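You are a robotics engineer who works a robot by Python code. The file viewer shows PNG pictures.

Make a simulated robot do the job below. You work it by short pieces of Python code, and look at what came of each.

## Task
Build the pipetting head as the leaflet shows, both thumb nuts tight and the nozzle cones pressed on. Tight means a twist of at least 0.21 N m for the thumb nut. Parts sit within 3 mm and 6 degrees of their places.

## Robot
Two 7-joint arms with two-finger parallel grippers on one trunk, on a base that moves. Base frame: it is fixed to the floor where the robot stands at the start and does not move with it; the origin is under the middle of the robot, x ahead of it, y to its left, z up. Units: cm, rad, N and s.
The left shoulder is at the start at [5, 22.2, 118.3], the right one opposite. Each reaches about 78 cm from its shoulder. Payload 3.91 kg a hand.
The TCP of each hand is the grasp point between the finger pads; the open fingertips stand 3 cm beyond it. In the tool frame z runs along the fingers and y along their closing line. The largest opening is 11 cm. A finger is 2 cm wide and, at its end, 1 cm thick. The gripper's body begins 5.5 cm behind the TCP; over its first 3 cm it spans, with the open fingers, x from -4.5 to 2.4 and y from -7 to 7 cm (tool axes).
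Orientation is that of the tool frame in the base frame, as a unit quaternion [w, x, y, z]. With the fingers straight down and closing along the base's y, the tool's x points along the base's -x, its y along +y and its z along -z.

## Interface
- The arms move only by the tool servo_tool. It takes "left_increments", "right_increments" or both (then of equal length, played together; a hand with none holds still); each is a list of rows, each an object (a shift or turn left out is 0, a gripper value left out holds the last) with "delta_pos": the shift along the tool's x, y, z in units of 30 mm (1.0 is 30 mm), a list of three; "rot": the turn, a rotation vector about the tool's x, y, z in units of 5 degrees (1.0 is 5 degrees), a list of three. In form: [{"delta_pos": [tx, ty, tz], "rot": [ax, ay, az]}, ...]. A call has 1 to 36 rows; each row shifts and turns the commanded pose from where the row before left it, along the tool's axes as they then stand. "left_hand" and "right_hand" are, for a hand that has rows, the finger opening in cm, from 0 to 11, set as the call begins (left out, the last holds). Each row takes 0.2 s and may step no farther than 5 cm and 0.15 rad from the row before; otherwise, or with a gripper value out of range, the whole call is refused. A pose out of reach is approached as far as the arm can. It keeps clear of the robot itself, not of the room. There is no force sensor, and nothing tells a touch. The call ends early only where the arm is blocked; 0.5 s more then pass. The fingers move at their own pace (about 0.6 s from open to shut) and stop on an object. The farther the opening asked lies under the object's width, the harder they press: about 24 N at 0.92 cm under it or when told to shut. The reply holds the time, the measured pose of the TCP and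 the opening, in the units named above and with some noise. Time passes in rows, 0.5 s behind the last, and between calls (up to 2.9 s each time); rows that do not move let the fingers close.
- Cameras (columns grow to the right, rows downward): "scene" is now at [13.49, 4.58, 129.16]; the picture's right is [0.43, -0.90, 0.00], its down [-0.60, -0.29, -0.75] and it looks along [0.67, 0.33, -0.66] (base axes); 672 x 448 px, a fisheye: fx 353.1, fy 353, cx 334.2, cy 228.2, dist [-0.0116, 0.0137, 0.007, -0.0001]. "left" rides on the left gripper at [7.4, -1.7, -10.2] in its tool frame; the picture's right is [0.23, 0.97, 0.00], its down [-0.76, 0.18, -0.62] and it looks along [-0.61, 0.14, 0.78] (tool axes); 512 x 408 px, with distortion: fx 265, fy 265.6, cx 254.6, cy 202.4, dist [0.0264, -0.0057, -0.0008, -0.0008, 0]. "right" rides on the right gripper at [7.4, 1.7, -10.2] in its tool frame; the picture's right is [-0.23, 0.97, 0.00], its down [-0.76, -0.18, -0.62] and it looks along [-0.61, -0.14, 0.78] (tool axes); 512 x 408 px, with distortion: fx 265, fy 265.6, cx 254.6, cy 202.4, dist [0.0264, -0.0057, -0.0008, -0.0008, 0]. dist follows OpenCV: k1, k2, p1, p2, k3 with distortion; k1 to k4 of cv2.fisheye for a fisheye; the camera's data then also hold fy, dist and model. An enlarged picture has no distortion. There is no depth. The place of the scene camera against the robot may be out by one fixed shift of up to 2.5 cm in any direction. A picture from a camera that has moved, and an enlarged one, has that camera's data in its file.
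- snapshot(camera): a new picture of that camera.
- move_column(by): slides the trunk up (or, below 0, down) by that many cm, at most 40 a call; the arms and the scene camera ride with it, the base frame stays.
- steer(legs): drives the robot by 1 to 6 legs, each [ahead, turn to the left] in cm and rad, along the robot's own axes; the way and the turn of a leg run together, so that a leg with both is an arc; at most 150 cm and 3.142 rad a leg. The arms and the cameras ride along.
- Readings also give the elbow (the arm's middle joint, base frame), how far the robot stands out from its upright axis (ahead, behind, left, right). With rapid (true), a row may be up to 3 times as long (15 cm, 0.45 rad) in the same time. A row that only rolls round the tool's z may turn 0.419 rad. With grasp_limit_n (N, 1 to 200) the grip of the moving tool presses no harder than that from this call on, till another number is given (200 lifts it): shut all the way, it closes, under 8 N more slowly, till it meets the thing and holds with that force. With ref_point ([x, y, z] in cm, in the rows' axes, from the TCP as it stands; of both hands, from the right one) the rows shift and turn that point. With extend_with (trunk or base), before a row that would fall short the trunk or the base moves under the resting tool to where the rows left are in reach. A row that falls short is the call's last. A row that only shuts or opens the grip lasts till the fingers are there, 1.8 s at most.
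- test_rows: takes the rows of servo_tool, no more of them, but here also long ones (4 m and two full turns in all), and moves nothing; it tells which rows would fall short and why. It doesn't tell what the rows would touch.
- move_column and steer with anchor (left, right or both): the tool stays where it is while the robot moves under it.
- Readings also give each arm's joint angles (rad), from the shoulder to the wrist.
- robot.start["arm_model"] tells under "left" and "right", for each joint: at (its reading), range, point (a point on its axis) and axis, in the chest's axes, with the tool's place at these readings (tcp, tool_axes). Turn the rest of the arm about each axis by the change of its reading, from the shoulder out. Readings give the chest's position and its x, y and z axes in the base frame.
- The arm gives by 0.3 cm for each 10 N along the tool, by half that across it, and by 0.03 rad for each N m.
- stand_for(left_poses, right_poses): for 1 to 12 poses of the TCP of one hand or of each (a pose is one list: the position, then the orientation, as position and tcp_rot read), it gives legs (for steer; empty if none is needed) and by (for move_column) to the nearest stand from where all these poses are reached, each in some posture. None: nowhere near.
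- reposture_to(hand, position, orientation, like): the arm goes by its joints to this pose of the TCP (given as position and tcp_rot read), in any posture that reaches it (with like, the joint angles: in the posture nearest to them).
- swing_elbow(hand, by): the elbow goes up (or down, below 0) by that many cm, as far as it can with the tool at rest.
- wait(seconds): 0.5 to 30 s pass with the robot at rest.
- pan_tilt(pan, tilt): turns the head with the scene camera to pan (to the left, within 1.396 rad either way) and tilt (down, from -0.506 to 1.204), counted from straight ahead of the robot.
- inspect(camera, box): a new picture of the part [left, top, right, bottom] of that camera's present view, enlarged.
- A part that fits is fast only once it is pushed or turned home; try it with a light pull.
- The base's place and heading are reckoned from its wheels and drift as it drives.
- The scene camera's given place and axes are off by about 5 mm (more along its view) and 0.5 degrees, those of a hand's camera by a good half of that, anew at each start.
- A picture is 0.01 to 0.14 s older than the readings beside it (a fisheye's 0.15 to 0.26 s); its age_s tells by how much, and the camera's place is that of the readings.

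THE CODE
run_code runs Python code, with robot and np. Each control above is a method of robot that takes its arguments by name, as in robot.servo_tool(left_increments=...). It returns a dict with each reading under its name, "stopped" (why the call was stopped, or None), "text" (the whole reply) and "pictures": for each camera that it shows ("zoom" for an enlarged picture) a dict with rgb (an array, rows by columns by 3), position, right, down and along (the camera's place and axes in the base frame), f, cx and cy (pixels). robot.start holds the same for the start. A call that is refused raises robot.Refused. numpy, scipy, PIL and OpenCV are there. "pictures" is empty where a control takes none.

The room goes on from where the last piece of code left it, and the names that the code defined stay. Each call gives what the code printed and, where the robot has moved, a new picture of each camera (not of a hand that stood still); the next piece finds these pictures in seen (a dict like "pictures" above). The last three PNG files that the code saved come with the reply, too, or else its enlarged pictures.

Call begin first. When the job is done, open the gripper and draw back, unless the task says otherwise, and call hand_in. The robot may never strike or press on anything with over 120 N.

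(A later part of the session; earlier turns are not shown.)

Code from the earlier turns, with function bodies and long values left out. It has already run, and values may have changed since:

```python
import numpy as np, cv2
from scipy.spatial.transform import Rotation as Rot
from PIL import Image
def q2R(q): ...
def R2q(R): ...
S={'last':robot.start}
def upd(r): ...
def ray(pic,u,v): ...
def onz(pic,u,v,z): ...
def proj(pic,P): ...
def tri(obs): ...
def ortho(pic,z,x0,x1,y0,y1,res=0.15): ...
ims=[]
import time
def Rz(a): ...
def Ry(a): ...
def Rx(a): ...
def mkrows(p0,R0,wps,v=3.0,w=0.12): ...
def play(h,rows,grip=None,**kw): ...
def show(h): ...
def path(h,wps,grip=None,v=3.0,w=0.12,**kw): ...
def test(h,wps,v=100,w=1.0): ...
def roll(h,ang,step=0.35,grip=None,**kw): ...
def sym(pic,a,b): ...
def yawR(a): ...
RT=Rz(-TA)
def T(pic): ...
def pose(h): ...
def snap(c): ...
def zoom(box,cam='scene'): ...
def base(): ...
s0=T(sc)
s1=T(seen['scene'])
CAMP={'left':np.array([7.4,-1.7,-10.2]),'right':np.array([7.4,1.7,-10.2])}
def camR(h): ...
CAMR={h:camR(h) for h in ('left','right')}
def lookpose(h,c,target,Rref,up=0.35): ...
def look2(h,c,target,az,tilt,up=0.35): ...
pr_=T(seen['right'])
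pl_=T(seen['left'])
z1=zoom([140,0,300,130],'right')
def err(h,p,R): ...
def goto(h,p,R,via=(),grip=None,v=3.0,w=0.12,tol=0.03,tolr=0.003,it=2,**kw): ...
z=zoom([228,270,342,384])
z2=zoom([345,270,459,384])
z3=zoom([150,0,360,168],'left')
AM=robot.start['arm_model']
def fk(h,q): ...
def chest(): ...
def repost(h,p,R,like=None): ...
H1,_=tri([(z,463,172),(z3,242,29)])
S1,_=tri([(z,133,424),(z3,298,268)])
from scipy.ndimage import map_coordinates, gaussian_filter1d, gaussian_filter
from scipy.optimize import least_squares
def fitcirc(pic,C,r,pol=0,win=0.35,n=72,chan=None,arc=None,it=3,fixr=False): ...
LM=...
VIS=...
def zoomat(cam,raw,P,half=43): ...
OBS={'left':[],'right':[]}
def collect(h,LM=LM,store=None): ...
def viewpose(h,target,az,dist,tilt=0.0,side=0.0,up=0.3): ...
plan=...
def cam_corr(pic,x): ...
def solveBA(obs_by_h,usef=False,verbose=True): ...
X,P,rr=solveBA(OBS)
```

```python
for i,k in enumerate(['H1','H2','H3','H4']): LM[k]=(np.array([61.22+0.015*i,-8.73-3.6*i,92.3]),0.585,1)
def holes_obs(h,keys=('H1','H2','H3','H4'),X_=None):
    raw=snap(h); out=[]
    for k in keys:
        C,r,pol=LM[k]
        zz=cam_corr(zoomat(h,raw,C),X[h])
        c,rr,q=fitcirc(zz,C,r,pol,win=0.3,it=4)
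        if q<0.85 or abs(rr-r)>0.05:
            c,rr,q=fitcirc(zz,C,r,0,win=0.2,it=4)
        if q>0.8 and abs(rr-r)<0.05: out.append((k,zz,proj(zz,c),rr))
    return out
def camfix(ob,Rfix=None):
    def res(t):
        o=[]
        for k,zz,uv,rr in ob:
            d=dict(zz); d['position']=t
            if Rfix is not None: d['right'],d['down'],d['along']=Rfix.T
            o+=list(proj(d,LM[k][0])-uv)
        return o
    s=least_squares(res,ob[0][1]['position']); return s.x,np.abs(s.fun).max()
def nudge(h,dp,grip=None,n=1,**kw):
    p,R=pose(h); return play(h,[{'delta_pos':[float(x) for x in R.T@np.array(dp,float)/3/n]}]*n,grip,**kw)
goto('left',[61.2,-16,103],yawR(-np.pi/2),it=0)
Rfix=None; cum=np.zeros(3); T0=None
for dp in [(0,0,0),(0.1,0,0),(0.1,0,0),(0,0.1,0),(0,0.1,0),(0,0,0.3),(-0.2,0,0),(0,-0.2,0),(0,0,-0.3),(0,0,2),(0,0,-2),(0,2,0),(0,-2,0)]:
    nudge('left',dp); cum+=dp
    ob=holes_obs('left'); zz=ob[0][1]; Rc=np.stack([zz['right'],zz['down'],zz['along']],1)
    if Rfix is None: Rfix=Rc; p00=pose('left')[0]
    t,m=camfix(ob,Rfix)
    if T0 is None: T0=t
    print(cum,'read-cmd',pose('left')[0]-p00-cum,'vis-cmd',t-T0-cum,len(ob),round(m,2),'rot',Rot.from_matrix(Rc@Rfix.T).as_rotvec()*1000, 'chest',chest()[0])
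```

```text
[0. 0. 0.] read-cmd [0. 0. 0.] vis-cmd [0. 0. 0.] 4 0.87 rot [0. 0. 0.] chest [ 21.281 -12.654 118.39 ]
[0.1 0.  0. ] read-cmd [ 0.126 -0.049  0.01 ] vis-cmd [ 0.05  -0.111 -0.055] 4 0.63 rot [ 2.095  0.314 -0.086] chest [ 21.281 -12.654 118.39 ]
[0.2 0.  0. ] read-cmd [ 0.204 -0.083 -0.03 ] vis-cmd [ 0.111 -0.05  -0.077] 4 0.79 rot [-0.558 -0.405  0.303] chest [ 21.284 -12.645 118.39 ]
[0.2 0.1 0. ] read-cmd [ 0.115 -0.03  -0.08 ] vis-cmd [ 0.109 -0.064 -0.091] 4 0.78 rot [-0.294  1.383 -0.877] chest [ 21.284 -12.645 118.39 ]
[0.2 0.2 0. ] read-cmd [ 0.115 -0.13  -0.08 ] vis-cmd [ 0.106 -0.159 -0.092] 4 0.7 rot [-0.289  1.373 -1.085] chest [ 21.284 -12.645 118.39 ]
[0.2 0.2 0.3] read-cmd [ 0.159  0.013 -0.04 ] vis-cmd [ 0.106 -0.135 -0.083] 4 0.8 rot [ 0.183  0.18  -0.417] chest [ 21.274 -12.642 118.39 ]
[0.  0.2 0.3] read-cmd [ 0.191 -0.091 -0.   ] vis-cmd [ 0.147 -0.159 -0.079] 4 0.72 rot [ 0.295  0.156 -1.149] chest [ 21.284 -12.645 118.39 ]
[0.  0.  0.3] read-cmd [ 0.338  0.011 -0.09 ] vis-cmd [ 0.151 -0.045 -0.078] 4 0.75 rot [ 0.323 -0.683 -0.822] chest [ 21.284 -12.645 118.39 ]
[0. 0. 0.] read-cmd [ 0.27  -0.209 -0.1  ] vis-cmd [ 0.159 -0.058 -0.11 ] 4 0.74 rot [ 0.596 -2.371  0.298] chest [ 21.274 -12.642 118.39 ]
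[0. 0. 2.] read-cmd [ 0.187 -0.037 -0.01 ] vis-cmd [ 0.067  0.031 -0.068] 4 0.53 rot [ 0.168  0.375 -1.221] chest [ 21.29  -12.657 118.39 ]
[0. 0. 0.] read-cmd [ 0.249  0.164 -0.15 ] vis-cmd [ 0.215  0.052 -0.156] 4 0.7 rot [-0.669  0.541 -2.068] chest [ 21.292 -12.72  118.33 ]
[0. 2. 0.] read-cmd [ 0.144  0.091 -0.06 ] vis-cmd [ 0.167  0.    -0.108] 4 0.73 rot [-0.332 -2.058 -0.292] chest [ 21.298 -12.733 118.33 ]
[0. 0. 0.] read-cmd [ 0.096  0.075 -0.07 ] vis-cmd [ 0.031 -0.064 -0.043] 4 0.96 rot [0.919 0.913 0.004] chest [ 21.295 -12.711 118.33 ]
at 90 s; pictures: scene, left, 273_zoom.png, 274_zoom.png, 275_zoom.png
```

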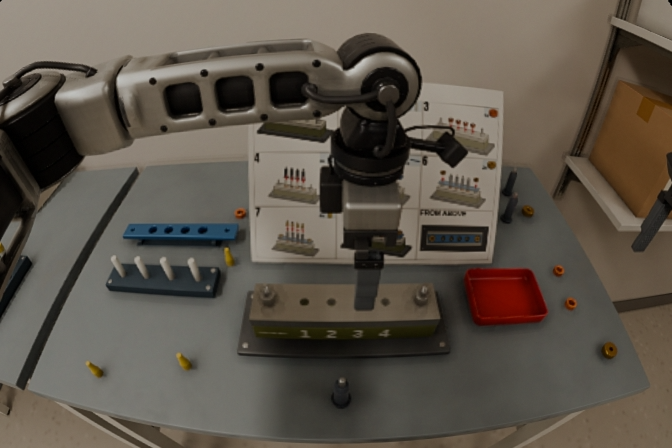

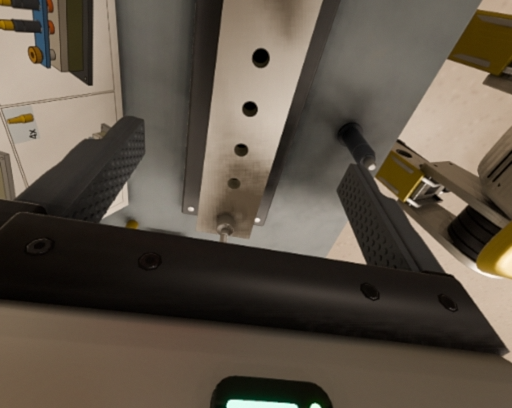

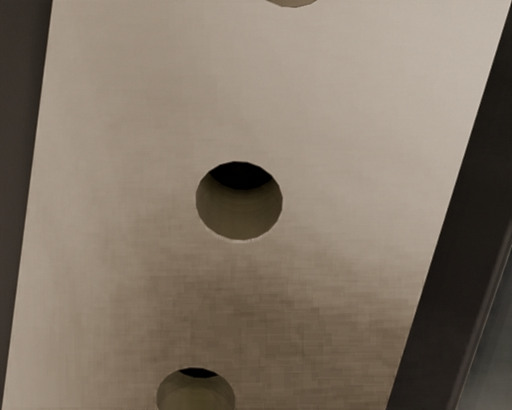

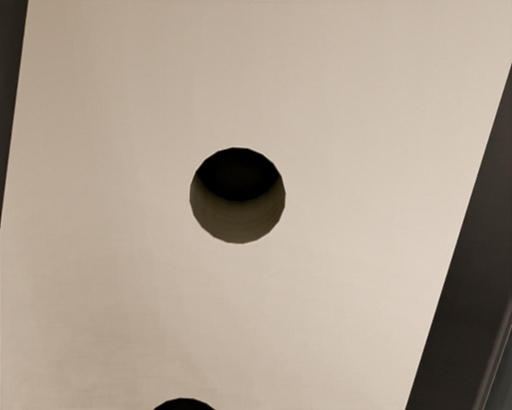

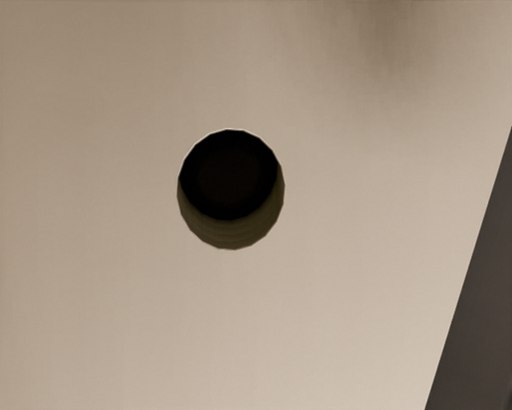

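```python
goto('left',[54,14,108],yawR(-np.pi/2),via=[(np.array([61,-10,108.]),yawR(-np.pi/2))],it=0)
LM['S1']=(np.array([57.0,-0.8,87.9]),0.36,-1);LM['S2']=(np.array([65.5,-0.75,87.9]),0.36,-1);LM['S3']=(np.array([57.1,-27.6,87.9]),0.36,-1);LM['S4']=(np.array([65.6,-27.6,87.9]),0.36,-1)
def collect(h,LM=LM,store=None):
    raw=snap(h); got=[]; p,R=pose(h)
    for k,(C,r,pol) in LM.items():
        if (np.array(C)-raw['position'])@raw['along']<3: continue
        u,v=proj(raw,C)
        if cv2.pointPolygonTest(VIS[h],(float(u),float(v)),True)<8: continue
        zz=zoomat(h,raw,C)
        ok=False
        for pl,wn in ((pol,0.5),(0,0.4)):
            c,rr,q=fitcirc(zz,C,r,pl,win=wn,it=4)
            if q>0.85 and abs(rr-r)<0.06: ok=True;break
        if ok:
            uv=proj(zz,c)
            (OBS[h] if store is None else store).append(dict(k=k,pic={a:b for a,b in zz.items() if a!='rgb'},uv=uv,p=p,R=R,r=rr,c=c,t=S['last']['t']))
            got.append(f'{k}{c[:2].round(2)}')
        else: got.append(k+'x')
    print(' '.join(got))
goto('right',[58,-35,110],yawR(np.pi/2),it=0)
for az,dist,tl,sd,l in plan+[(0.3,30,0,0,-14),(-1.57,22,0.1,0,-17),(-1.2,24,0.4,0.3,-12),(-1.6,24,0.3,-0.35,-12)]:
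    p,R=viewpose('right',[61.3,-28.3-l,92.3],-az,dist,tl,-sd)
    t=test('right',[(p,R)])
    if 'every row' not in t or p[2]<101: print(t,p); continue
    goto('right',p,R,it=0); show('right'); collect('right')
X,P,rr=solveBA(OBS)
```

```text
right [ 61.862 -17.87  104.57 ] z [ 0.005  0.004 -1.   ] x [0.003 1.    0.004] grip 10.97 q [1.787, 0.436, -1.653, 1.792, -1.382, 1.534, -0.222] t 96.2
H2[ 61.2  -11.98] H3[ 61.22 -15.59] H4[ 61.24 -19.2 ] S3x S4[ 65.58 -27.29]
right [ 62.127 -12.446 111.88 ] z [ 0.004  0.005 -1.   ] x [-0.007  1.     0.005] grip 10.97 q [1.909, 0.239, -1.571, 1.576, -1.243, 1.644, -0.227] t 97.5
H1[60.96 -8.3 ] H2[ 60.98 -11.91] H3[ 61.01 -15.51] H4[ 61.03 -19.12] S3x S4x
right [ 60.644 -17.105 104.52 ] z [ 0.  0. -1.] x [-0.667  0.745  0.   ] grip 10.97 q [1.744, 0.419, -1.599, 1.822, -1.407, 1.574, -0.899] t 99.3
H2[ 60.87 -12.04] H3[ 60.9  -15.65] H4[ 60.92 -19.26] S3x S4x
right [ 59.577 -17.812 106.51 ] z [-0.001 -0.006 -1.   ] x [-0.99   0.141  0.   ] grip 10.97 q [1.752, 0.443, -1.539, 1.857, -1.382, 1.634, -1.573] t 100.8
H1[60.86 -8.54] H2[ 60.88 -12.15] H3[ 60.91 -15.76] H4[ 60.93 -19.36] S2x S3x S4x
right [ 62.919 -18.887 103.84 ] z [-0.144  0.316 -0.938] x [-0.387  0.854  0.347] grip 10.97 q [1.642, 0.606, -1.546, 1.74, -1.23, 1.393, -0.874] t 103.1
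H1[61.02 -8.33] H2[ 61.03 -11.96] H3[ 61.04 -15.59] H4[ 61.05 -19.22] S3x
right [ 58.865 -13.719 104.38 ] z [ 0.2   -0.248 -0.948] x [ 0.002  0.968 -0.252] grip 10.97 q [1.904, 0.152, -1.745, 1.822, -1.468, 1.641, 0.031] t 104.9
H2[ 61.11 -11.88] H3[ 61.13 -15.47] H4[ 61.15 -19.05] S3x S4x
right [ 62.368 -15.692 104.54 ] z [ 0.001  0.002 -1.   ] x [0.701 0.713 0.003] grip 10.97 q [1.819, 0.351, -1.688, 1.716, -1.344, 1.506, 0.552] t 106.8
H1[61.27 -8.4 ] H2[ 61.28 -12.01] H3[ 61.3  -15.62] H4[ 61.31 -19.23] S1x S3x
right [ 61.864 -14.615 106.37 ] z [ 0.101  0.001 -0.995] x [0.995 0.008 0.101] grip 10.97 q [1.911, 0.33, -1.728, 1.784, -1.363, 1.449, 1.417] t 108.6
H1[61.46 -8.64] H2[ 61.48 -12.23] H3[ 61.49 -15.83] H4[ 61.51 -19.43] S2[65.74 -0.51] S4[ 65.89 -27.63]
right [ 61.73  -15.453 104.48 ] z [ 0.    -0.007 -1.   ] x [ 0.693 -0.721  0.005] grip 10.97 q [1.911, 0.328, -1.803, 1.731, -1.269, 1.414, 2.149] t 110.5
H1[61.34 -8.95] H2[ 61.36 -12.53] H3[ 61.39 -16.12] H4[ 61.42 -19.71] S1x
right [ 61.434 -13.435 104.41 ] z [-0.001  0.01  -1.   ] x [ 0.172 -0.985 -0.01 ] grip 10.97 q [1.944, 0.269, -1.84, 1.714, -1.23, 1.358, 2.758] t 111.8
H1[61.33 -8.99] H2[ 61.35 -12.61] H3[ 61.37 -16.22] S1[57.03 -0.96] S2[65.5  -0.93]
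right [ 64.143 -16.011 110.09 ] z [-0.006 -0.005 -1.   ] x [ 0.957 -0.29  -0.004] grip 10.97 q [1.925, 0.328, -1.676, 1.59, -1.232, 1.585, 1.543] t 114.2
H1[61.47 -8.74] H2[ 61.48 -12.34] H3[ 61.51 -15.93] H4[ 61.53 -19.53] S1x S2[65.78 -0.62] S3x
right [ 61.404 -11.939 102.48 ] z [ 0.004  0.102 -0.995] x [0.003 0.995 0.102] grip 10.97 q [1.686, 0.307, -1.613, 1.724, -1.452, 1.445, -0.152] t 118.0
H1[61.33 -8.32] H2[ 61.35 -11.93] H3[ 61.36 -15.54] H4[ 61.38 -19.15]
right [ 56.909 -18.148 103.52 ] z [ 0.411  0.24  -0.879] x [0.337 0.857 0.391] grip 10.97 q [1.74, 0.658, -1.662, 2.36, -1.936, 1.304, 0.641] t 119.6
H1[61.29 -8.33] H2[ 61.31 -11.95] H3[ 61.33 -15.57] H4[ 61.35 -19.2 ] S4x
right [ 65.838 -18.315 103.42 ] z [-0.358  0.267 -0.895] x [-0.031  0.954  0.297] grip 10.97 q [1.593, 0.431, -1.543, 1.372, -1.094, 1.602, -0.7] t 121.5
H2[ 61.   -11.98] H3[ 61.02 -15.6 ] H4[ 61.04 -19.22] S3x
rms 0.05440472614698133 max 0.1608469716841681
left [0.275 0.173 0.483] [ 1.739 -3.92  13.089]
right [-0.005  0.156  0.401] [-1.059 -1.339 16.58 ]
H1 [61.266 -8.745 92.396]
H2 [ 61.228 -12.307  92.385]
H3 [ 61.199 -15.868  92.404]
H4 [ 61.149 -19.421  92.413]
S1 [56.988  0.14  86.909]
S2 [65.553 -0.693 87.745]
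S4 [ 65.436 -27.515  88.256]
at 121 s; pictures: scene, right, left, 393_zoom.png, 394_zoom.png, 395_zoom.png
```

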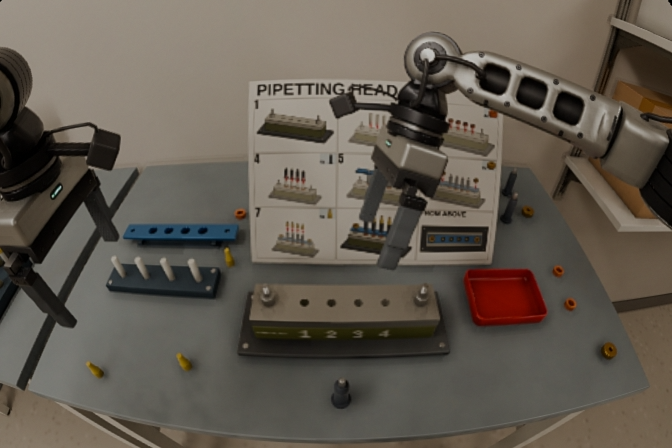

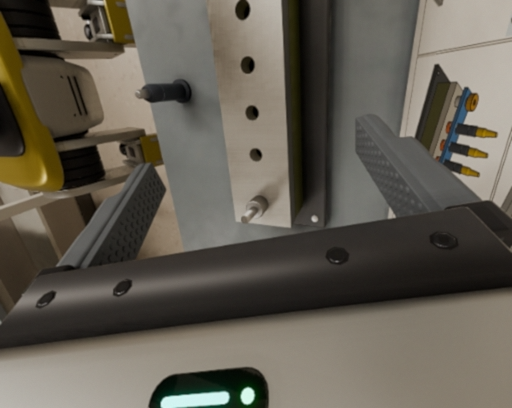

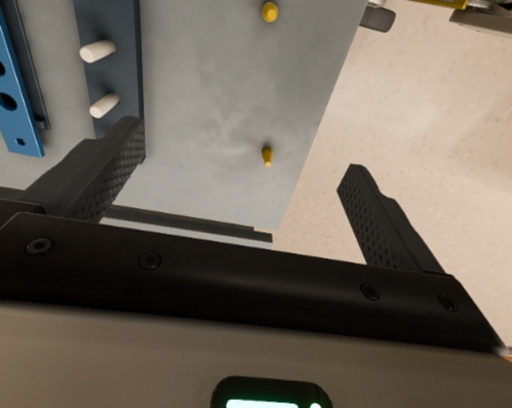

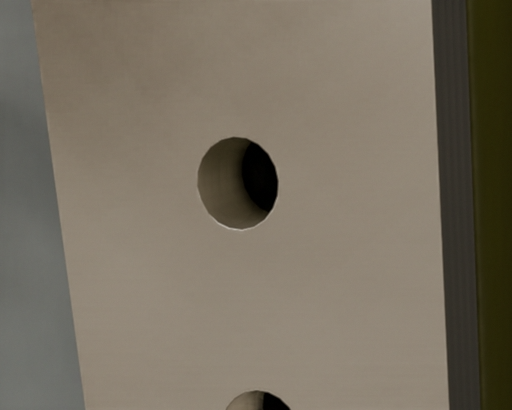

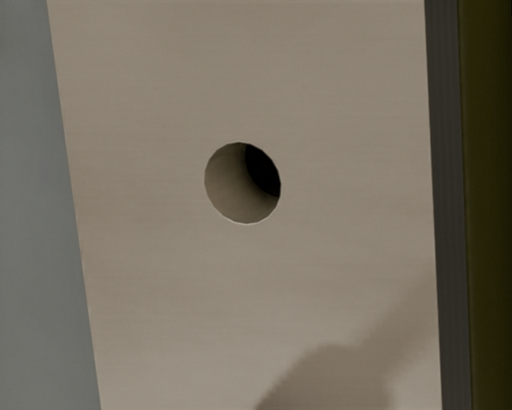

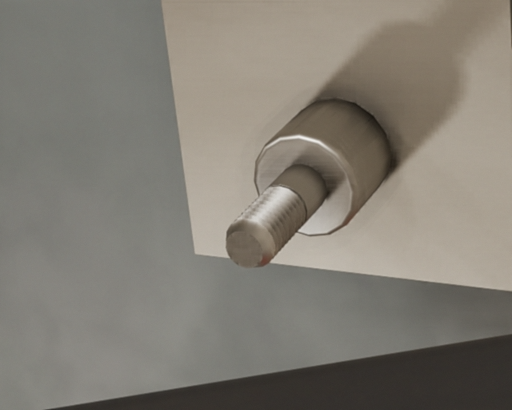

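```python
goto('right',[54,-40,108],yawR(np.pi/2),via=[(np.array([62,-20,109.]),yawR(np.pi/2))],it=0)
def solveBA2(extra=None):
    hs=['left','right']; views=sorted({(h,o['t']) for h in hs for o in OBS[h]})
    obs=[(h,o) for h in hs for o in OBS[h] if o['k'][0]=='H']
    x0=np.concatenate([np.zeros(12),[61.22,-14.1,92.3,0.0,3.6],np.zeros(6*len(views))])
    pre=[]
    for h,o in obs:
        pic=o['pic']; Rc=np.stack([pic['right'],pic['down'],pic['along']],1); U,_,Vt=np.linalg.svd(Rc); Rc=U@Vt
        n=np.array([(o['uv'][0]-pic['cx'])/pic['f'],(o['uv'][1]-pic['cy'])/pic['f']])
        pre.append((hs.index(h),views.index((h,o['t'])),int(o['k'][1])-1,pic['position'],Rc,n,o['p']))
    def res(x):
        out=[]; c=x[12:15]; a,pt=x[15:17]; V=x[17:].reshape(-1,6)
        RV=Rot.from_rotvec(V[:,3:]).as_matrix(); RX=[Rot.from_rotvec(x[6*i+3:6*i+6]).as_matrix() for i in range(2)]
        for ih,iv,k,pos,Rc,n,p in pre:
            Pk=c+(1.5-k)*pt*np.array([-np.sin(a),np.cos(a),0])
            cp=p+V[iv,:3]+RV[iv]@(pos+Rc@x[6*ih:6*ih+3]-p); Rn=RV[iv]@Rc@RX[ih]
            Q=Rn.T@(Pk-cp); out+=list((Q[:2]/Q[2]-n)*1600/0.5)
        out+=list((V[:,:3]/0.06).ravel())+list((V[:,3:]/0.0012).ravel())
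        for i in range(2): out+=list(x[6*i:6*i+3]/0.25)+list(x[6*i+3:6*i+6]/0.005)
        if extra: out+=list(extra(x))
        return np.array(out)
    s=least_squares(res,x0,loss='soft_l1',f_scale=2,x_scale='jac'); x=s.x
    cov=np.linalg.inv(s.jac.T@s.jac); sd=np.sqrt(np.diag(cov))
    print('pix rms',np.sqrt((s.fun[:2*len(pre)]**2).mean())*0.5,'view rms',x[17:].reshape(-1,6).std(0)*[1,1,1,1e3,1e3,1e3])
    for i,h in enumerate(hs): print(h,x[6*i:6*i+3],x[6*i+3:6*i+6]*1e3,'sd',sd[6*i:6*i+3],sd[6*i+3:6*i+6]*1e3)
    print('block',x[12:17],sd[12:17])
    return {h:x[6*i:6*i+6] for i,h in enumerate(hs)},x[12:17]
X,BLK=solveBA2()
FT={}
FT['l1']=zoom([95,90,181,159],'left'); FT['l2']=zoom([310,140,396,209],'left')
FT['r1']=zoom([108,140,194,209],'right'); FT['r2']=zoom([330,90,416,159],'right')
Image.fromarray(np.vstack([np.hstack([FT['l1']['rgb'],FT['l2']['rgb']]),np.hstack([FT['r1']['rgb'],FT['r2']['rgb']])])).save('ft.png')
```

```text
pix rms 0.10424847475661655 view rms [0.069 0.046 0.035 0.234 0.262 0.507]
left [0.278 0.177 0.335] [-0.247 -0.345  3.382] sd [0.065 0.075 0.091] [2.361 2.691 2.875]
right [0.185 0.278 0.242] [ 1.165 -3.496  1.528] sd [0.052 0.065 0.092] [1.833 2.328 2.669]
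block [ 61.206 -14.09   92.379   0.002   3.587] [0.015 0.015 0.069 0.003 0.013]
at 124 s; pictures: scene, right, ft.png
```

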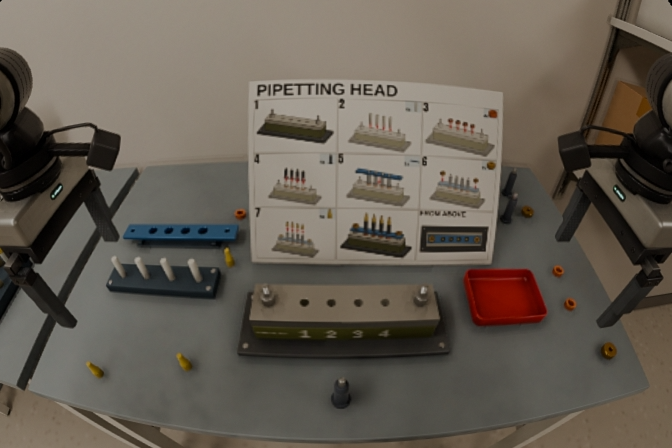

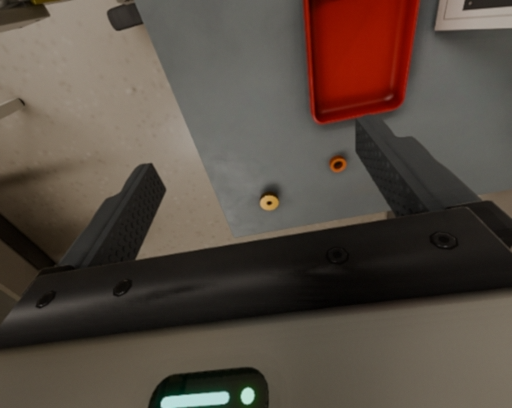

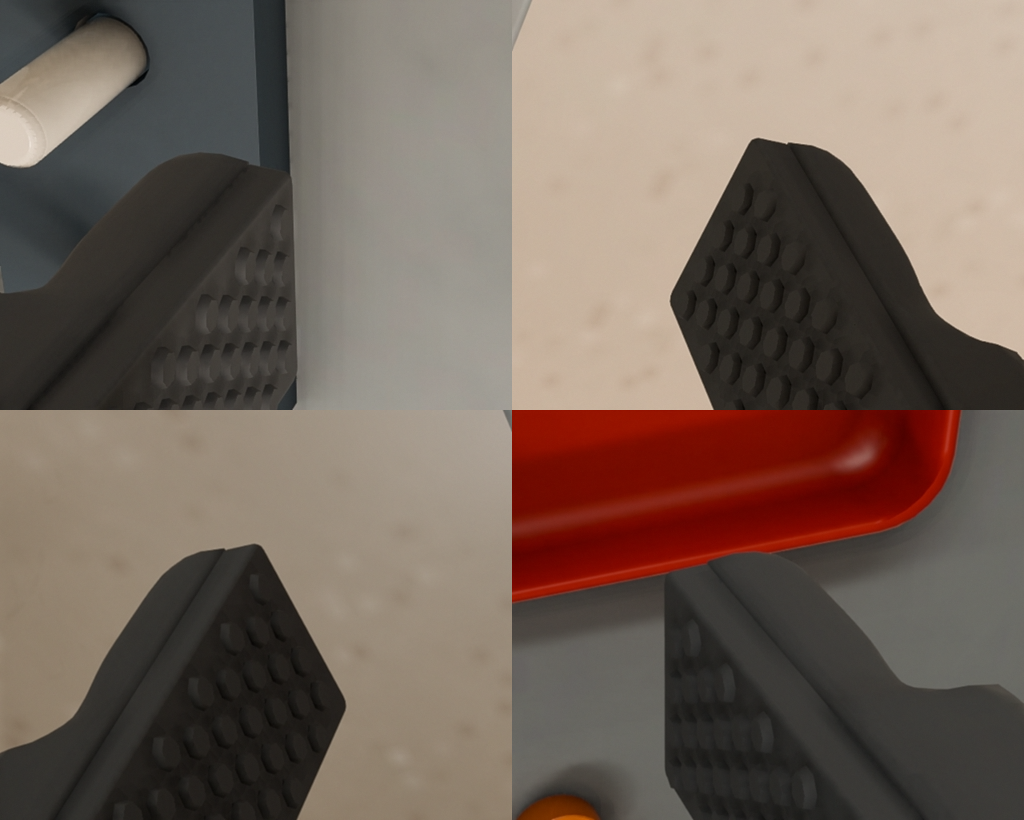

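```python
for h in ('left','right'):
    CAMP[h]=np.mean([o['R'].T@(o['pic']['position']-o['p']) for o in OBS[h]],0)
    CAMR[h]=Rot.from_matrix([o['R'].T@np.stack([o['pic']['right'],o['pic']['down'],o['pic']['along']],1) for o in OBS[h]]).mean().as_matrix()
    print(h,CAMP[h],'true',CAMP[h]+CAMR[h]@X[h][:3])
def toolpic(h,pic):
    """picture with the corrected camera given in the tool frame"""
    d=dict(pic); d['position']=CAMP[h]; d['right'],d['down'],d['along']=CAMR[h].T
    return cam_corr(d,X[h])
def onplane(pic,u,v,ax,val):
    o,d=ray(pic,u,v); return o+d*(val-o[ax])/d[ax]
for h,k,y,pts in [('left','l1',-5.485,[(291,173),(297,375)]),('left','l2',5.485,[(753-512,137),(669-512,300)]),('right','r1',-5.485,[(260,543-410),(346,706-410)]),('right','r2',5.485,[(665-512,573-410),(665-512,775-410)])]:
    tp=toolpic(h,FT[k]); print(k,[onplane(tp,*p,1,y) for p in pts])
```

```text
left [  7.405  -1.711 -10.313] true [  7.13   -1.362 -10.161]
right [  7.377   1.731 -10.279] true [  6.977   1.827 -10.263]
l1 [array([ 1.088, -5.485,  2.588]), array([-0.82 , -5.485,  2.594])]
l2 [array([1.054, 5.485, 2.654]), array([-0.854,  5.485,  2.642])]
r1 [array([ 1.019, -5.485,  2.71 ]), array([-0.877, -5.485,  2.662])]
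r2 [array([1.089, 5.485, 2.541]), array([-0.816,  5.485,  2.553])]
at 124 s; pictures: none, as the robot has not moved
```

```python
for i,k in enumerate(['H1','H2','H3','H4']): LM[k]=(np.array([61.206-0.002*(1.5-i)*3.6,-14.09+(1.5-i)*3.6,92.33]),0.585,1)
def hsnap(h): return cam_corr(snap(h),X[h])
def hzoom(h,box): return cam_corr(zoom(box,h),X[h])
def hzoomat(h,P,half=43,raw=None):
    raw=raw or hsnap(h); return cam_corr(zoomat(h,raw,P,half),X[h])
a=cam_corr(pr_,X['right']); b=cam_corr(pl_,X['left'])
z1c=cam_corr(z1,X['right']) if False else None
for n,u,v in [('cone4',(187,66),(314,66)),('ring4',(225,52),(333,39)),('barrel4',(257,72),(360,43)),('barrel4top',(239,39),(386,16))]:
    print(n,tri([(a,*u),(b,*v)]))
sraw=snap('scene'); sz=zoom([290,250,402,362])
for i,k in enumerate(['H1','H2','H3','H4']):
    print(k,fitcirc(sz,np.array([61.7,-8.8-3.52*i,91.35]),0.6,1,win=0.5,it=4))
Image.fromarray(sz['rgb']).save('a.png')
# shelf
l0=T(ims[0]); 
print(tri([(l0,256,131),(s1,617,228)]),tri([(l0,197,113),(s1,566,160)]))
print(tri([(s0,505,441),(l0,318,372),(T(ims[1]),441,214)]))
```

```text
cone4 (array([ 98.404, -19.474,  86.167]), [0.09145444911815133, 0.09145444911815946])
ring4 (array([102.083, -26.461,  86.661]), [0.0457157441976886, 0.04571574419770876])
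barrel4 (array([100.322, -33.687,  86.247]), [0.020554421529786465, 0.020554421529796016])
barrel4top (array([100.482, -33.551,  92.582]), [0.10130041569727039, 0.10130041569726007])
H1 (array([61.735, -8.747, 91.35 ]), np.float64(0.606507639543376), 1.0)
H2 (array([ 61.74 , -12.249,  91.35 ]), np.float64(0.6084562240223416), 0.9861111111111112)
H3 (array([ 61.741, -15.748,  91.35 ]), np.float64(0.6062104980867214), 1.0)
H4 (array([ 61.744, -19.244,  91.35 ]), np.float64(0.6051928662759748), 1.0)
(array([ 83.396, -80.206,  84.836]), [0.5246707114549971, 0.5246707114549929]) (array([104.689, -74.045,  89.604]), [0.8335687213914943, 0.8335687213914823])
(array([ 52.245, -64.095,  -9.267]), [0.844582550845516, 0.5635064130349114, 0.2874449738977753])
at 124 s; pictures: a.png
```

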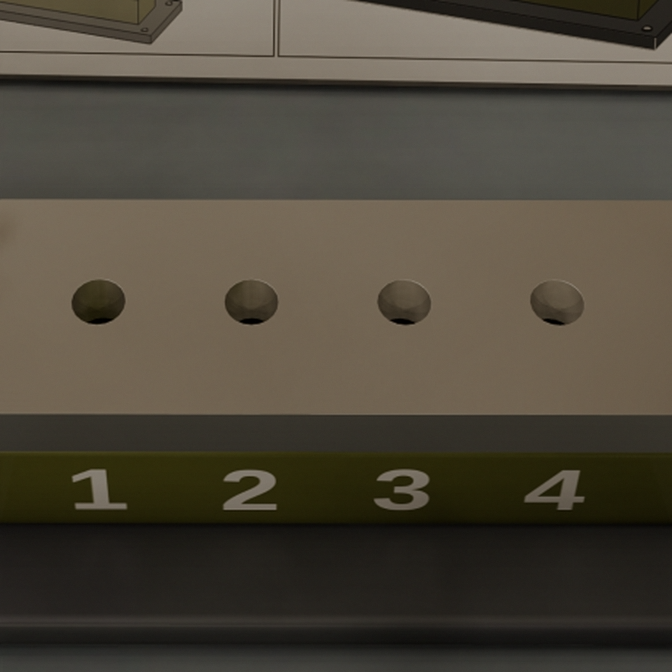

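```python
pr,Rr=lookpose('right',np.array([36,-62,112.]),[22,-12,72],yawR(-np.pi/2+0.3)@Ry(-0.4),up=0.33)
print(pr,Rr)
wps=[(np.array([48,-50,110.]),yawR(0.3)),(np.array([42,-54,108.]),yawR(-0.9)),(pr,Rr)]
t=test('right',wps,v=4,w=0.3); print(t)
if 'every row' in t:
    path('right',wps); show('right'); B1=hsnap('right'); B1z=hzoom('right',[60,0,400,250])
```

```text
[ 33.474 -50.36  107.398] [[ 0.272 -0.939 -0.208]
 [-0.791 -0.342  0.507]
 [-0.548  0.027 -0.836]]
every row is in reach
right [ 33.566 -50.432 107.54 ] z [-0.211  0.505 -0.837] x [ 0.273 -0.792 -0.547] grip 10.97 q [1.314, 2.293, -1.257, 2.283, -0.82, 1.758, 1.29] t 130.2
at 130 s; pictures: scene, right, 408_zoom.png
```

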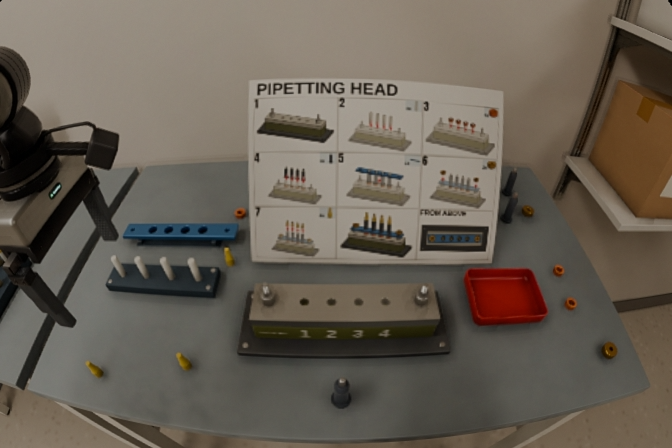

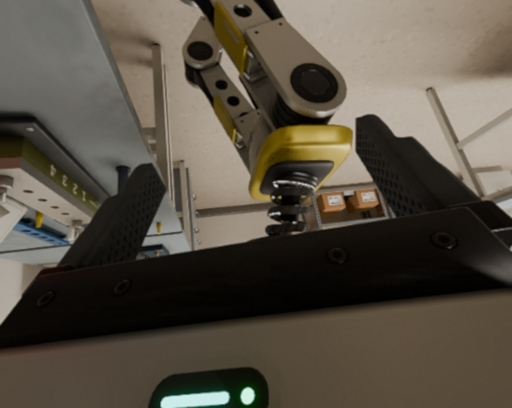

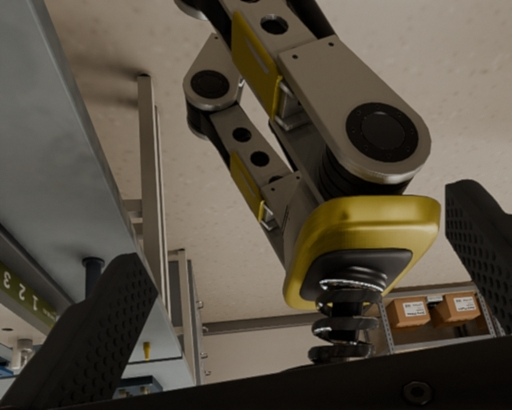

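```python
b0=np.array([21.2,-12.65,0])
def symT(pic,a,b):
    d=dict(pic); d['position']=pic['position']-b0; return sym(d,a,b)
print('pelvis front',symT(B1z,(285,298),(312,213)))
print('thigh plate top',symT(B1z,(262,225),(273,118)))
for y in (-13,-15,-17):
    print(y,'hip',onplane(B1z,382,132,1,b0[1]+y)-b0,'hipback',onplane(B1z,431,140,1,b0[1]+y)-b0,'pelvisback',onplane(B1z,440,205,1,b0[1]+y)-b0,'thighfront',onplane(B1z,279,58,1,b0[1]+y)-b0,'knee',onplane(B1z,178,5,1,b0[1]+y)-b0)
for y in (7,9,11): print(y,'lknee',onplane(B1z,210,84,1,b0[1]+y)-b0,onplane(B1z,184,85,1,b0[1]+y)-b0)
print('leg',onz(B1z,144,77,0))
path('right',[(np.array([42,-54,108.]),yawR(-0.9)),(np.array([48,-50,110.]),yawR(0.3)),(np.array([54,-44,108.]),yawR(np.pi/2))]); show('right')
def P7(p,R): return [float(x) for x in RT.T@np.array(p,float)]+[float(x) for x in R2q(RT.T@R)]
def sideR(yaw,tilt,cam_up=True):
    # fingers point along azimuth yaw, tilted 'tilt' from straight down; camera on top
    return yawR(yaw)@Ry(tilt) if cam_up else yawR(yaw+np.pi)@Ry(-tilt)
for R in (yawR(np.pi/2),sideR(1.0,0.85)):
    p=np.array([102.1,-26.5,86.8])-3*R[:,2]
    print(robot.stand_for(right_poses=[P7(p,R)])['text'])
```

```text
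pelvis front (array([ 2.712, 12.095, 88.235]), array([ 2.978, 12.096, 88.106]))
thigh plate top (array([ 4.784, 11.688, 74.37 ]), array([ 5.345, 11.691, 74.229]))
-13 hip [ -7.417 -13.     77.744] hipback [-13.561 -13.     79.041] pelvisback [-11.955 -13.     88.423] thighfront [  3.555 -13.     65.846] knee [ 15.334 -13.     57.056]
-15 hip [ -6.186 -15.     79.674] hipback [-11.988 -15.     80.899] pelvisback [-10.472 -15.     89.759] thighfront [  4.175 -15.     68.439] knee [ 15.299 -15.     60.138]
-17 hip [ -4.955 -17.     81.605] hipback [-10.415 -17.     82.758] pelvisback [ -8.988 -17.     91.095] thighfront [  4.795 -17.     71.032] knee [ 15.263 -17.     63.221]
7 lknee [11.228  7.    47.038] [15.875  7.    47.387]
9 lknee [11.104  9.    44.7  ] [15.917  9.    45.061]
11 lknee [10.98  11.    42.361] [15.959 11.    42.735]
leg [49.385 32.555  0.   ]
right [ 54.043 -44.027 107.8  ] z [-0.004 -0.001 -1.   ] x [-0.004  1.    -0.001] grip 10.97 q [1.295, 1.33, -0.951, 2.187, -1.414, 1.897, -0.709] t 136.0
legs: None
by: None
legs: [[0.0, -0.785], [10.61, 0.0], [0.0, 1.047]]
by: -10.0
at 136 s; pictures: scene, right
```

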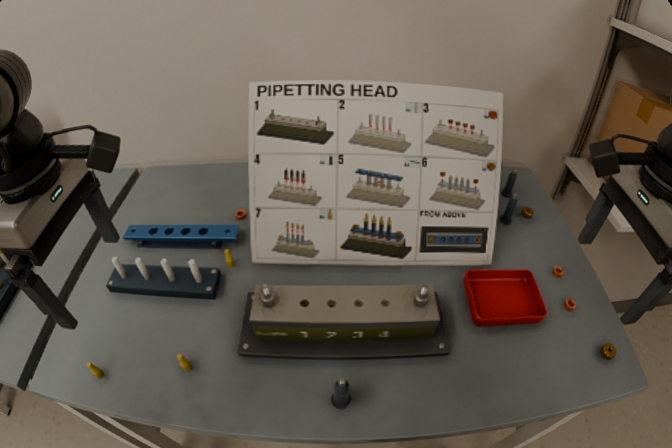

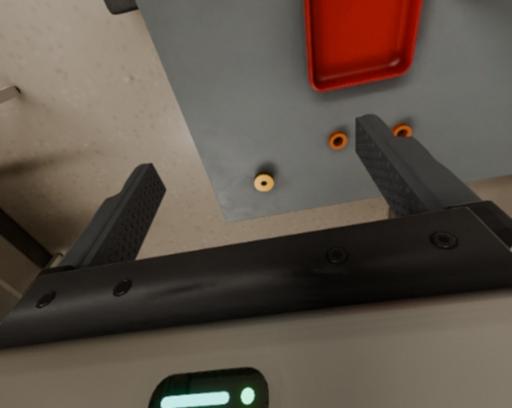

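```python
ZT=86.1
LO=np.array([r_[0] for r_ in AM['right']['range']]); HI=np.array([r_[1] for r_ in AM['right']['range']])
def ik(h,p,R,q0,ez=None,iters=60):
    """chest frame; ez: wished elbow height (chest frame)"""
    q=np.array(q0,float)
    for i in range(iters):
        t,Rt,pts,ax=fk(h,q)
        e=np.r_[p-t,20*Rot.from_matrix(R@Rt.T).as_rotvec()]
        J=np.r_[np.cross(ax,t-pts).T,20*ax.T]
        if ez is not None:
            Je=np.zeros(7); Je[:3]=np.cross(ax[:3],pts[3]-pts[:3])[:,2]
            J=np.r_[J,0.05*Je[None]]; e=np.r_[e,0.05*(ez-pts[3,2])]
        dq=J.T@np.linalg.solve(J@J.T+0.02*np.eye(len(e)),e)
        m=np.abs(dq).max()
        q=np.clip(q+dq*min(1,0.3/max(m,1e-9)),LO+0.03,HI-0.03)
        if m<1e-3: break
    t,Rt,pts,ax=fk(h,q)
    return q,np.linalg.norm(p-t)+20*np.linalg.norm(Rot.from_matrix(R@Rt.T).as_rotvec()),pts
def boxd(P,c,Rb,hs):
    Q=np.abs((P-c)@Rb)-hs; return np.linalg.norm(np.maximum(Q,0),axis=1)+np.minimum(Q.max(1),0)
LB=np.array([73.0,-20,ZT]); LT=np.array([87.8,-20,112.6]); u_=(LT-LB)/np.linalg.norm(LT-LB)
OB={'leaf':((LB+LT)/2,np.stack([u_,[0,1,0],np.cross(u_,[0,1,0])],1),np.array([np.linalg.norm(LT-LB)/2,21.2,0.5])),
    'foot':(np.array([83,-20,ZT+0.2]),np.eye(3),np.array([10,21,0.3])),
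    'wedge':(np.array([83,-20,ZT+1.5]),np.eye(3),np.array([8,15.5,1.5])),
    'wall':(np.array([116,0,100]),np.eye(3),np.array([10,300,100])),
    'shelf':(np.array([93,-125,120]),np.eye(3),np.array([15,50,40])),
    'tray':(np.array([66,-41,ZT+1.3]),np.eye(3),np.array([5.5,7,1.3]))}
def handpts(h,g=3.5):
    P=[];r=[]
    for x in (-4.5,2.4):
        for y in np.linspace(-7,7,5):
            for z in (-5.5,-8.5,-11): P.append([x,y*(1 if z>-10 else 0.75),z]); r.append(0)
    for s in (-1,1):
        for z,t in ((2.5,1),(0,1.6),(-3,2)):
            for x in (-1,1): P.append([x,s*(g/2+t),z]); r.append(0)
    P+=[[7.8,CAMP[h][1],-11.8],[4,CAMP[h][1],-14],[0,0,-13],[0,0,-19]]; r+=[3,1.5,4.5,5]
    return np.array(P),np.array(r)
def clear(h,p,R,pts=None,g=3.5):
    P,r=handpts(h,g); P=p+P@R.T
    tab=(P[:30,2]-ZT).min(); tab=min(tab,(P[-4:,2]-r[-4:]-ZT).min())
    if pts is not None:
        s=np.linspace(0,1,9)[:,None]
        A=np.r_[pts[1]+(pts[3]-pts[1])*s,pts[3]+(pts[5]-pts[3])*s]; ra=np.r_[np.full(9,6.),np.linspace(6,4.5,9)]
        P=np.r_[P,A]; r=np.r_[r,ra]; tab=min(tab,(A[:,2]-ra-ZT).min())
    out={k:float((boxd(P,*o)-r).min()) for k,o in OB.items()}; out['table']=float(tab)
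    return out
def evalstand(h,st,p,R,ez=None,q0=(1.6,1.0,-1.5,1.2,-1.0,1.0,-0.5)):
    c=np.array([st[0],st[1],st[3]]); Rc=Rz(st[2])
    q,e,pts=ik(h,Rc.T@(p-c),Rc.T@R,q0,ez)
    pts=c+pts@Rc.T
    return q,e,pts,clear(h,p,R,pts)
def tipose(xy,zc,R):
    """TCP for which the lowest fingertip corner is at height zc, 3 mm past the part's axis"""
    k=np.array([-1.0,0,2.9]) if R[2,0]>0 else np.array([1.0,0,2.9])
    if abs(R[2,0])<0.05: k=np.array([0,0,2.9])
    return np.array([xy[0],xy[1],zc])-R@k
FAR={'barrel4':([100.4,-33.6],ZT+2.5),'ring4':([102.1,-26.5],ZT+0.15),'cone4':([98.4,-19.5],ZT+0.3)}
t0=time.time()
for st in [(29,-32,0.52,118.4),(29,-40,0.52,118.4),(27,-40,0.785,118.4),(27,-32,0.785,118.4),(27,-32,0.785,112),(50,-85,1.2,118.4),(55,-87,1.57,118.4)]:
    print('stand',st)
    for k,(xy,zc) in FAR.items():
        best=[]
        for yaw in (0.6,0.8,1.0,1.2,1.4):
            for tilt in (0.6,0.8,1.0):
                R=sideR(yaw,tilt); p=tipose(xy,zc,R)
                for ez in (-12,-4):
                    q,e,pts,cl=evalstand('right',st,p,R,ez)
                    if e<0.2: best.append((min(cl['leaf'],cl['wall']+3,cl['wedge']+2,cl['table']+3,cl['shelf']),yaw,tilt,round(pts[3,2],1),round(q[3],2),{a:round(b,1) for a,b in cl.items()}))
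        best.sort(key=lambda x:-x[0]); print('  ',k,len(best),best[:1])
print(time.time()-t0)
```

```text
stand (29, -32, 0.52, 118.4)
   barrel4 29 [(4.1549582969956695, 1.0, 1.0, np.float64(106.4), np.float64(1.28), {'leaf': 5.6, 'foot': 3.6, 'wedge': 2.2, 'wall': 2.5, 'shelf': 9.3, 'tray': 13.6, 'table': 4.1})]
   ring4 25 [(2.2713388219364106, 1.2, 1.0, np.float64(106.4), np.float64(0.84), {'leaf': 2.5, 'foot': 1.2, 'wedge': 0.6, 'wall': -0.7, 'shelf': 14.5, 'tray': 11.8, 'table': 1.7})]
   cone4 27 [(-2.006695847983153, 1.4, 1.0, np.float64(106.4), np.float64(0.77), {'leaf': -2.0, 'foot': 1.4, 'wedge': -1.0, 'wall': 1.6, 'shelf': 18.2, 'tray': 11.3, 'table': 1.9})]
stand (29, -40, 0.52, 118.4)
   barrel4 29 [(4.1549582969956695, 1.0, 1.0, np.float64(106.4), np.float64(1.23), {'leaf': 5.6, 'foot': 3.6, 'wedge': 2.2, 'wall': 2.5, 'shelf': 5.3, 'tray': 14.9, 'table': 4.1})]
   ring4 21 [(2.2713388219364106, 1.2, 1.0, np.float64(106.4), np.float64(0.69), {'leaf': 3.2, 'foot': 1.2, 'wedge': 0.6, 'wall': -0.7, 'shelf': 12.6, 'tray': 12.4, 'table': 1.7})]
   cone4 25 [(-2.2946718576061036, 1.2, 1.0, np.float64(106.4), np.float64(0.82), {'leaf': -2.3, 'foot': 1.4, 'wedge': -1.1, 'wall': 3.0, 'shelf': 14.6, 'tray': 11.3, 'table': 1.9})]
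stand (27, -40, 0.785, 118.4)
   barrel4 29 [(4.1549582969956695, 1.0, 1.0, np.float64(106.4), np.float64(1.37), {'leaf': 5.6, 'foot': 3.6, 'wedge': 2.2, 'wall': 2.5, 'shelf': 5.9, 'tray': 14.7, 'table': 4.1})]
   ring4 27 [(2.2713388219364106, 1.2, 1.0, np.float64(106.4), np.float64(0.96), {'leaf': 3.9, 'foot': 1.2, 'wedge': 0.6, 'wall': -0.7, 'shelf': 10.8, 'tray': 13.0, 'table': 1.7})]
   cone4 26 [(-0.4732440145142647, 1.4, 1.0, np.float64(106.4), np.float64(0.86), {'leaf': -0.5, 'foot': 1.4, 'wedge': -1.0, 'wall': 1.6, 'shelf': 15.1, 'tray': 12.0, 'table': 1.9})]
stand (27, -32, 0.785, 118.4)
   barrel4 29 [(4.1549582969956695, 1.0, 1.0, np.float64(106.4), np.float64(1.37), {'leaf': 5.6, 'foot': 3.6, 'wedge': 2.2, 'wall': 2.5, 'shelf': 10.6, 'tray': 13.1, 'table': 4.1})]
   ring4 28 [(2.2713388219364106, 1.2, 1.0, np.float64(106.4), np.float64(1.02), {'leaf': 2.6, 'foot': 1.2, 'wedge': 0.6, 'wall': -0.7, 'shelf': 14.3, 'tray': 11.8, 'table': 1.7})]
   cone4 27 [(-1.4529605593586377, 1.4, 1.0, np.float64(106.4), np.float64(1.0), {'leaf': -1.5, 'foot': 1.4, 'wedge': -1.0, 'wall': 1.6, 'shelf': 17.0, 'tray': 11.5, 'table': 1.9})]
stand (27, -32, 0.785, 112)
   barrel4 27 [(4.1549582969956695, 1.0, 1.0, np.float64(100.0), np.float64(1.48), {'leaf': 5.6, 'foot': 3.6, 'wedge': 2.2, 'wall': 2.5, 'shelf': 10.5, 'tray': 10.3, 'table': 4.1})]
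   ring4 30 [(2.2713388219364106, 1.2, 1.0, np.float64(100.0), np.float64(1.17), {'leaf': 3.4, 'foot': 1.2, 'wedge': 0.6, 'wall': -0.7, 'shelf': 13.5, 'tray': 7.7, 'table': 1.7})]
   cone4 30 [(-0.4650966124294511, 1.4, 1.0, np.float64(100.0), np.float64(1.15), {'leaf': -0.5, 'foot': 1.4, 'wedge': -1.0, 'wall': 1.6, 'shelf': 16.1, 'tray': 6.4, 'table': 1.9})]
stand (50, -85, 1.2, 118.4)
   barrel4 26 [(-9.15776562608687, 0.6, 0.6, np.float64(114.4), np.float64(1.04), {'leaf': -0.2, 'foot': 6.0, 'wedge': 4.5, 'wall': 2.5, 'shelf': -9.2, 'tray': 18.8, 'table': 7.5})]
   ring4 13 [(-6.787822710591769, 0.8, 0.8, np.float64(114.4), np.float64(0.63), {'leaf': 1.3, 'foot': 3.0, 'wedge': 0.5, 'wall': 1.2, 'shelf': -6.8, 'tray': 18.9, 'table': 3.5})]
   cone4 0 []
stand (55, -87, 1.57, 118.4)
   barrel4 22 [(-8.605423847617843, 0.6, 1.0, np.float64(114.4), np.float64(1.64), {'leaf': -1.0, 'foot': 3.6, 'wedge': 1.1, 'wall': -0.9, 'shelf': -8.6, 'tray': 13.9, 'table': 4.1})]
   ring4 23 [(-7.590221787050581, 0.6, 1.0, np.float64(114.4), np.float64(1.21), {'leaf': 0.8, 'foot': 1.2, 'wedge': -0.2, 'wall': 1.7, 'shelf': -7.6, 'tray': 13.9, 'table': 1.7})]
   cone4 21 [(-6.3673257738922615, 0.6, 1.0, np.float64(114.4), np.float64(0.72), {'leaf': -4.7, 'foot': 1.4, 'wedge': -1.1, 'wall': 5.4, 'shelf': -6.4, 'tray': 11.6, 'table': 1.9})]
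6.678930282592773
at 136 s; pictures: none, as the robot has not moved
```

```python
RL=yawR(-np.pi/2); RR=yawR(np.pi/2)
goto('left',[66.5,8,103],RL,it=0); show('left')
A1=hsnap('left'); A1z=hzoom('left',[170,10,340,146]); A1y=hzoom('left',[170,100,340,236])
sz=zoom([95,205,245,310])
```

```text
left [ 66.62    7.968 103.04 ] z [-0.004 -0.001 -1.   ] x [ 0.001 -1.     0.001] grip 10.97 q [1.646, 0.819, -1.559, 1.749, -1.504, 1.632, -0.639] t 137.5
at 137 s; pictures: scene, left, 416_zoom.png, 417_zoom.png, 418_zoom.png
```

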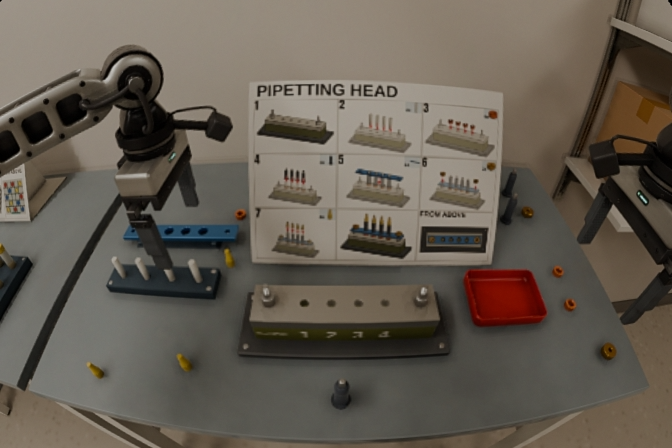

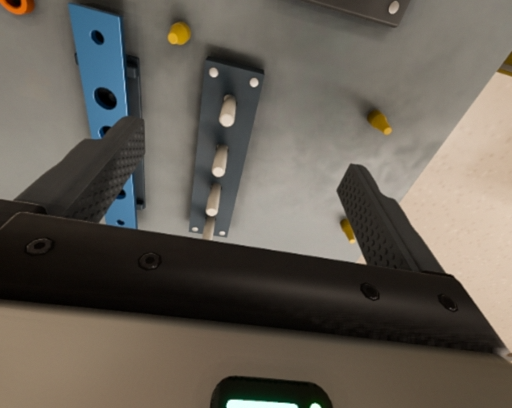

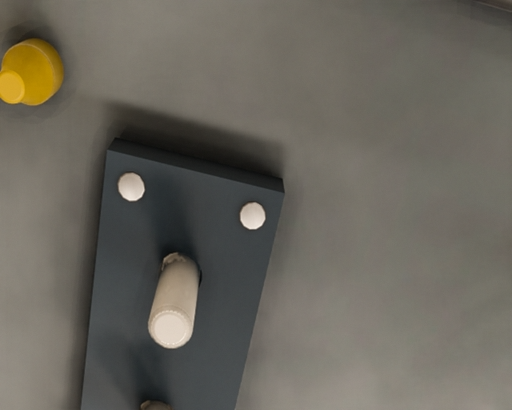

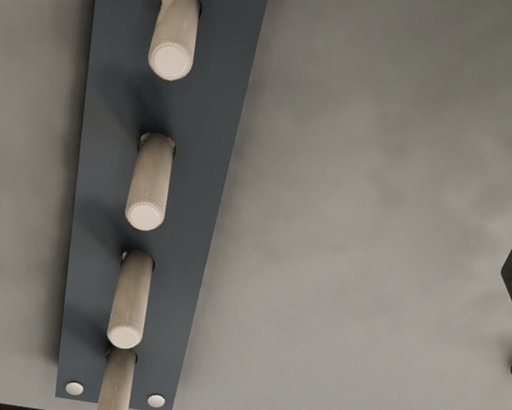

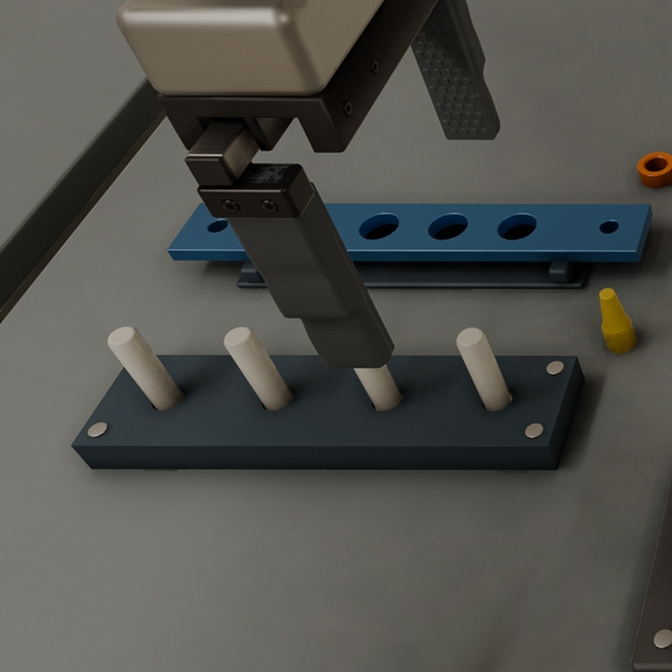

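```python
goto('left',[63,19,101],RL,it=0); show('left')
A2=hsnap('left'); A2z=hzoom('left',[120,0,290,136]); 
A2y=hzoom('left',[120,60,290,196])
```

```text
left [ 62.843  19.207 101.09 ] z [-0.003 -0.002 -1.   ] x [ 0.001 -1.     0.002] grip 10.97 q [1.593, 1.168, -1.552, 1.866, -1.546, 1.607, -0.873] t 138.7
at 139 s; pictures: scene, left, 422_zoom.png, 423_zoom.png
```

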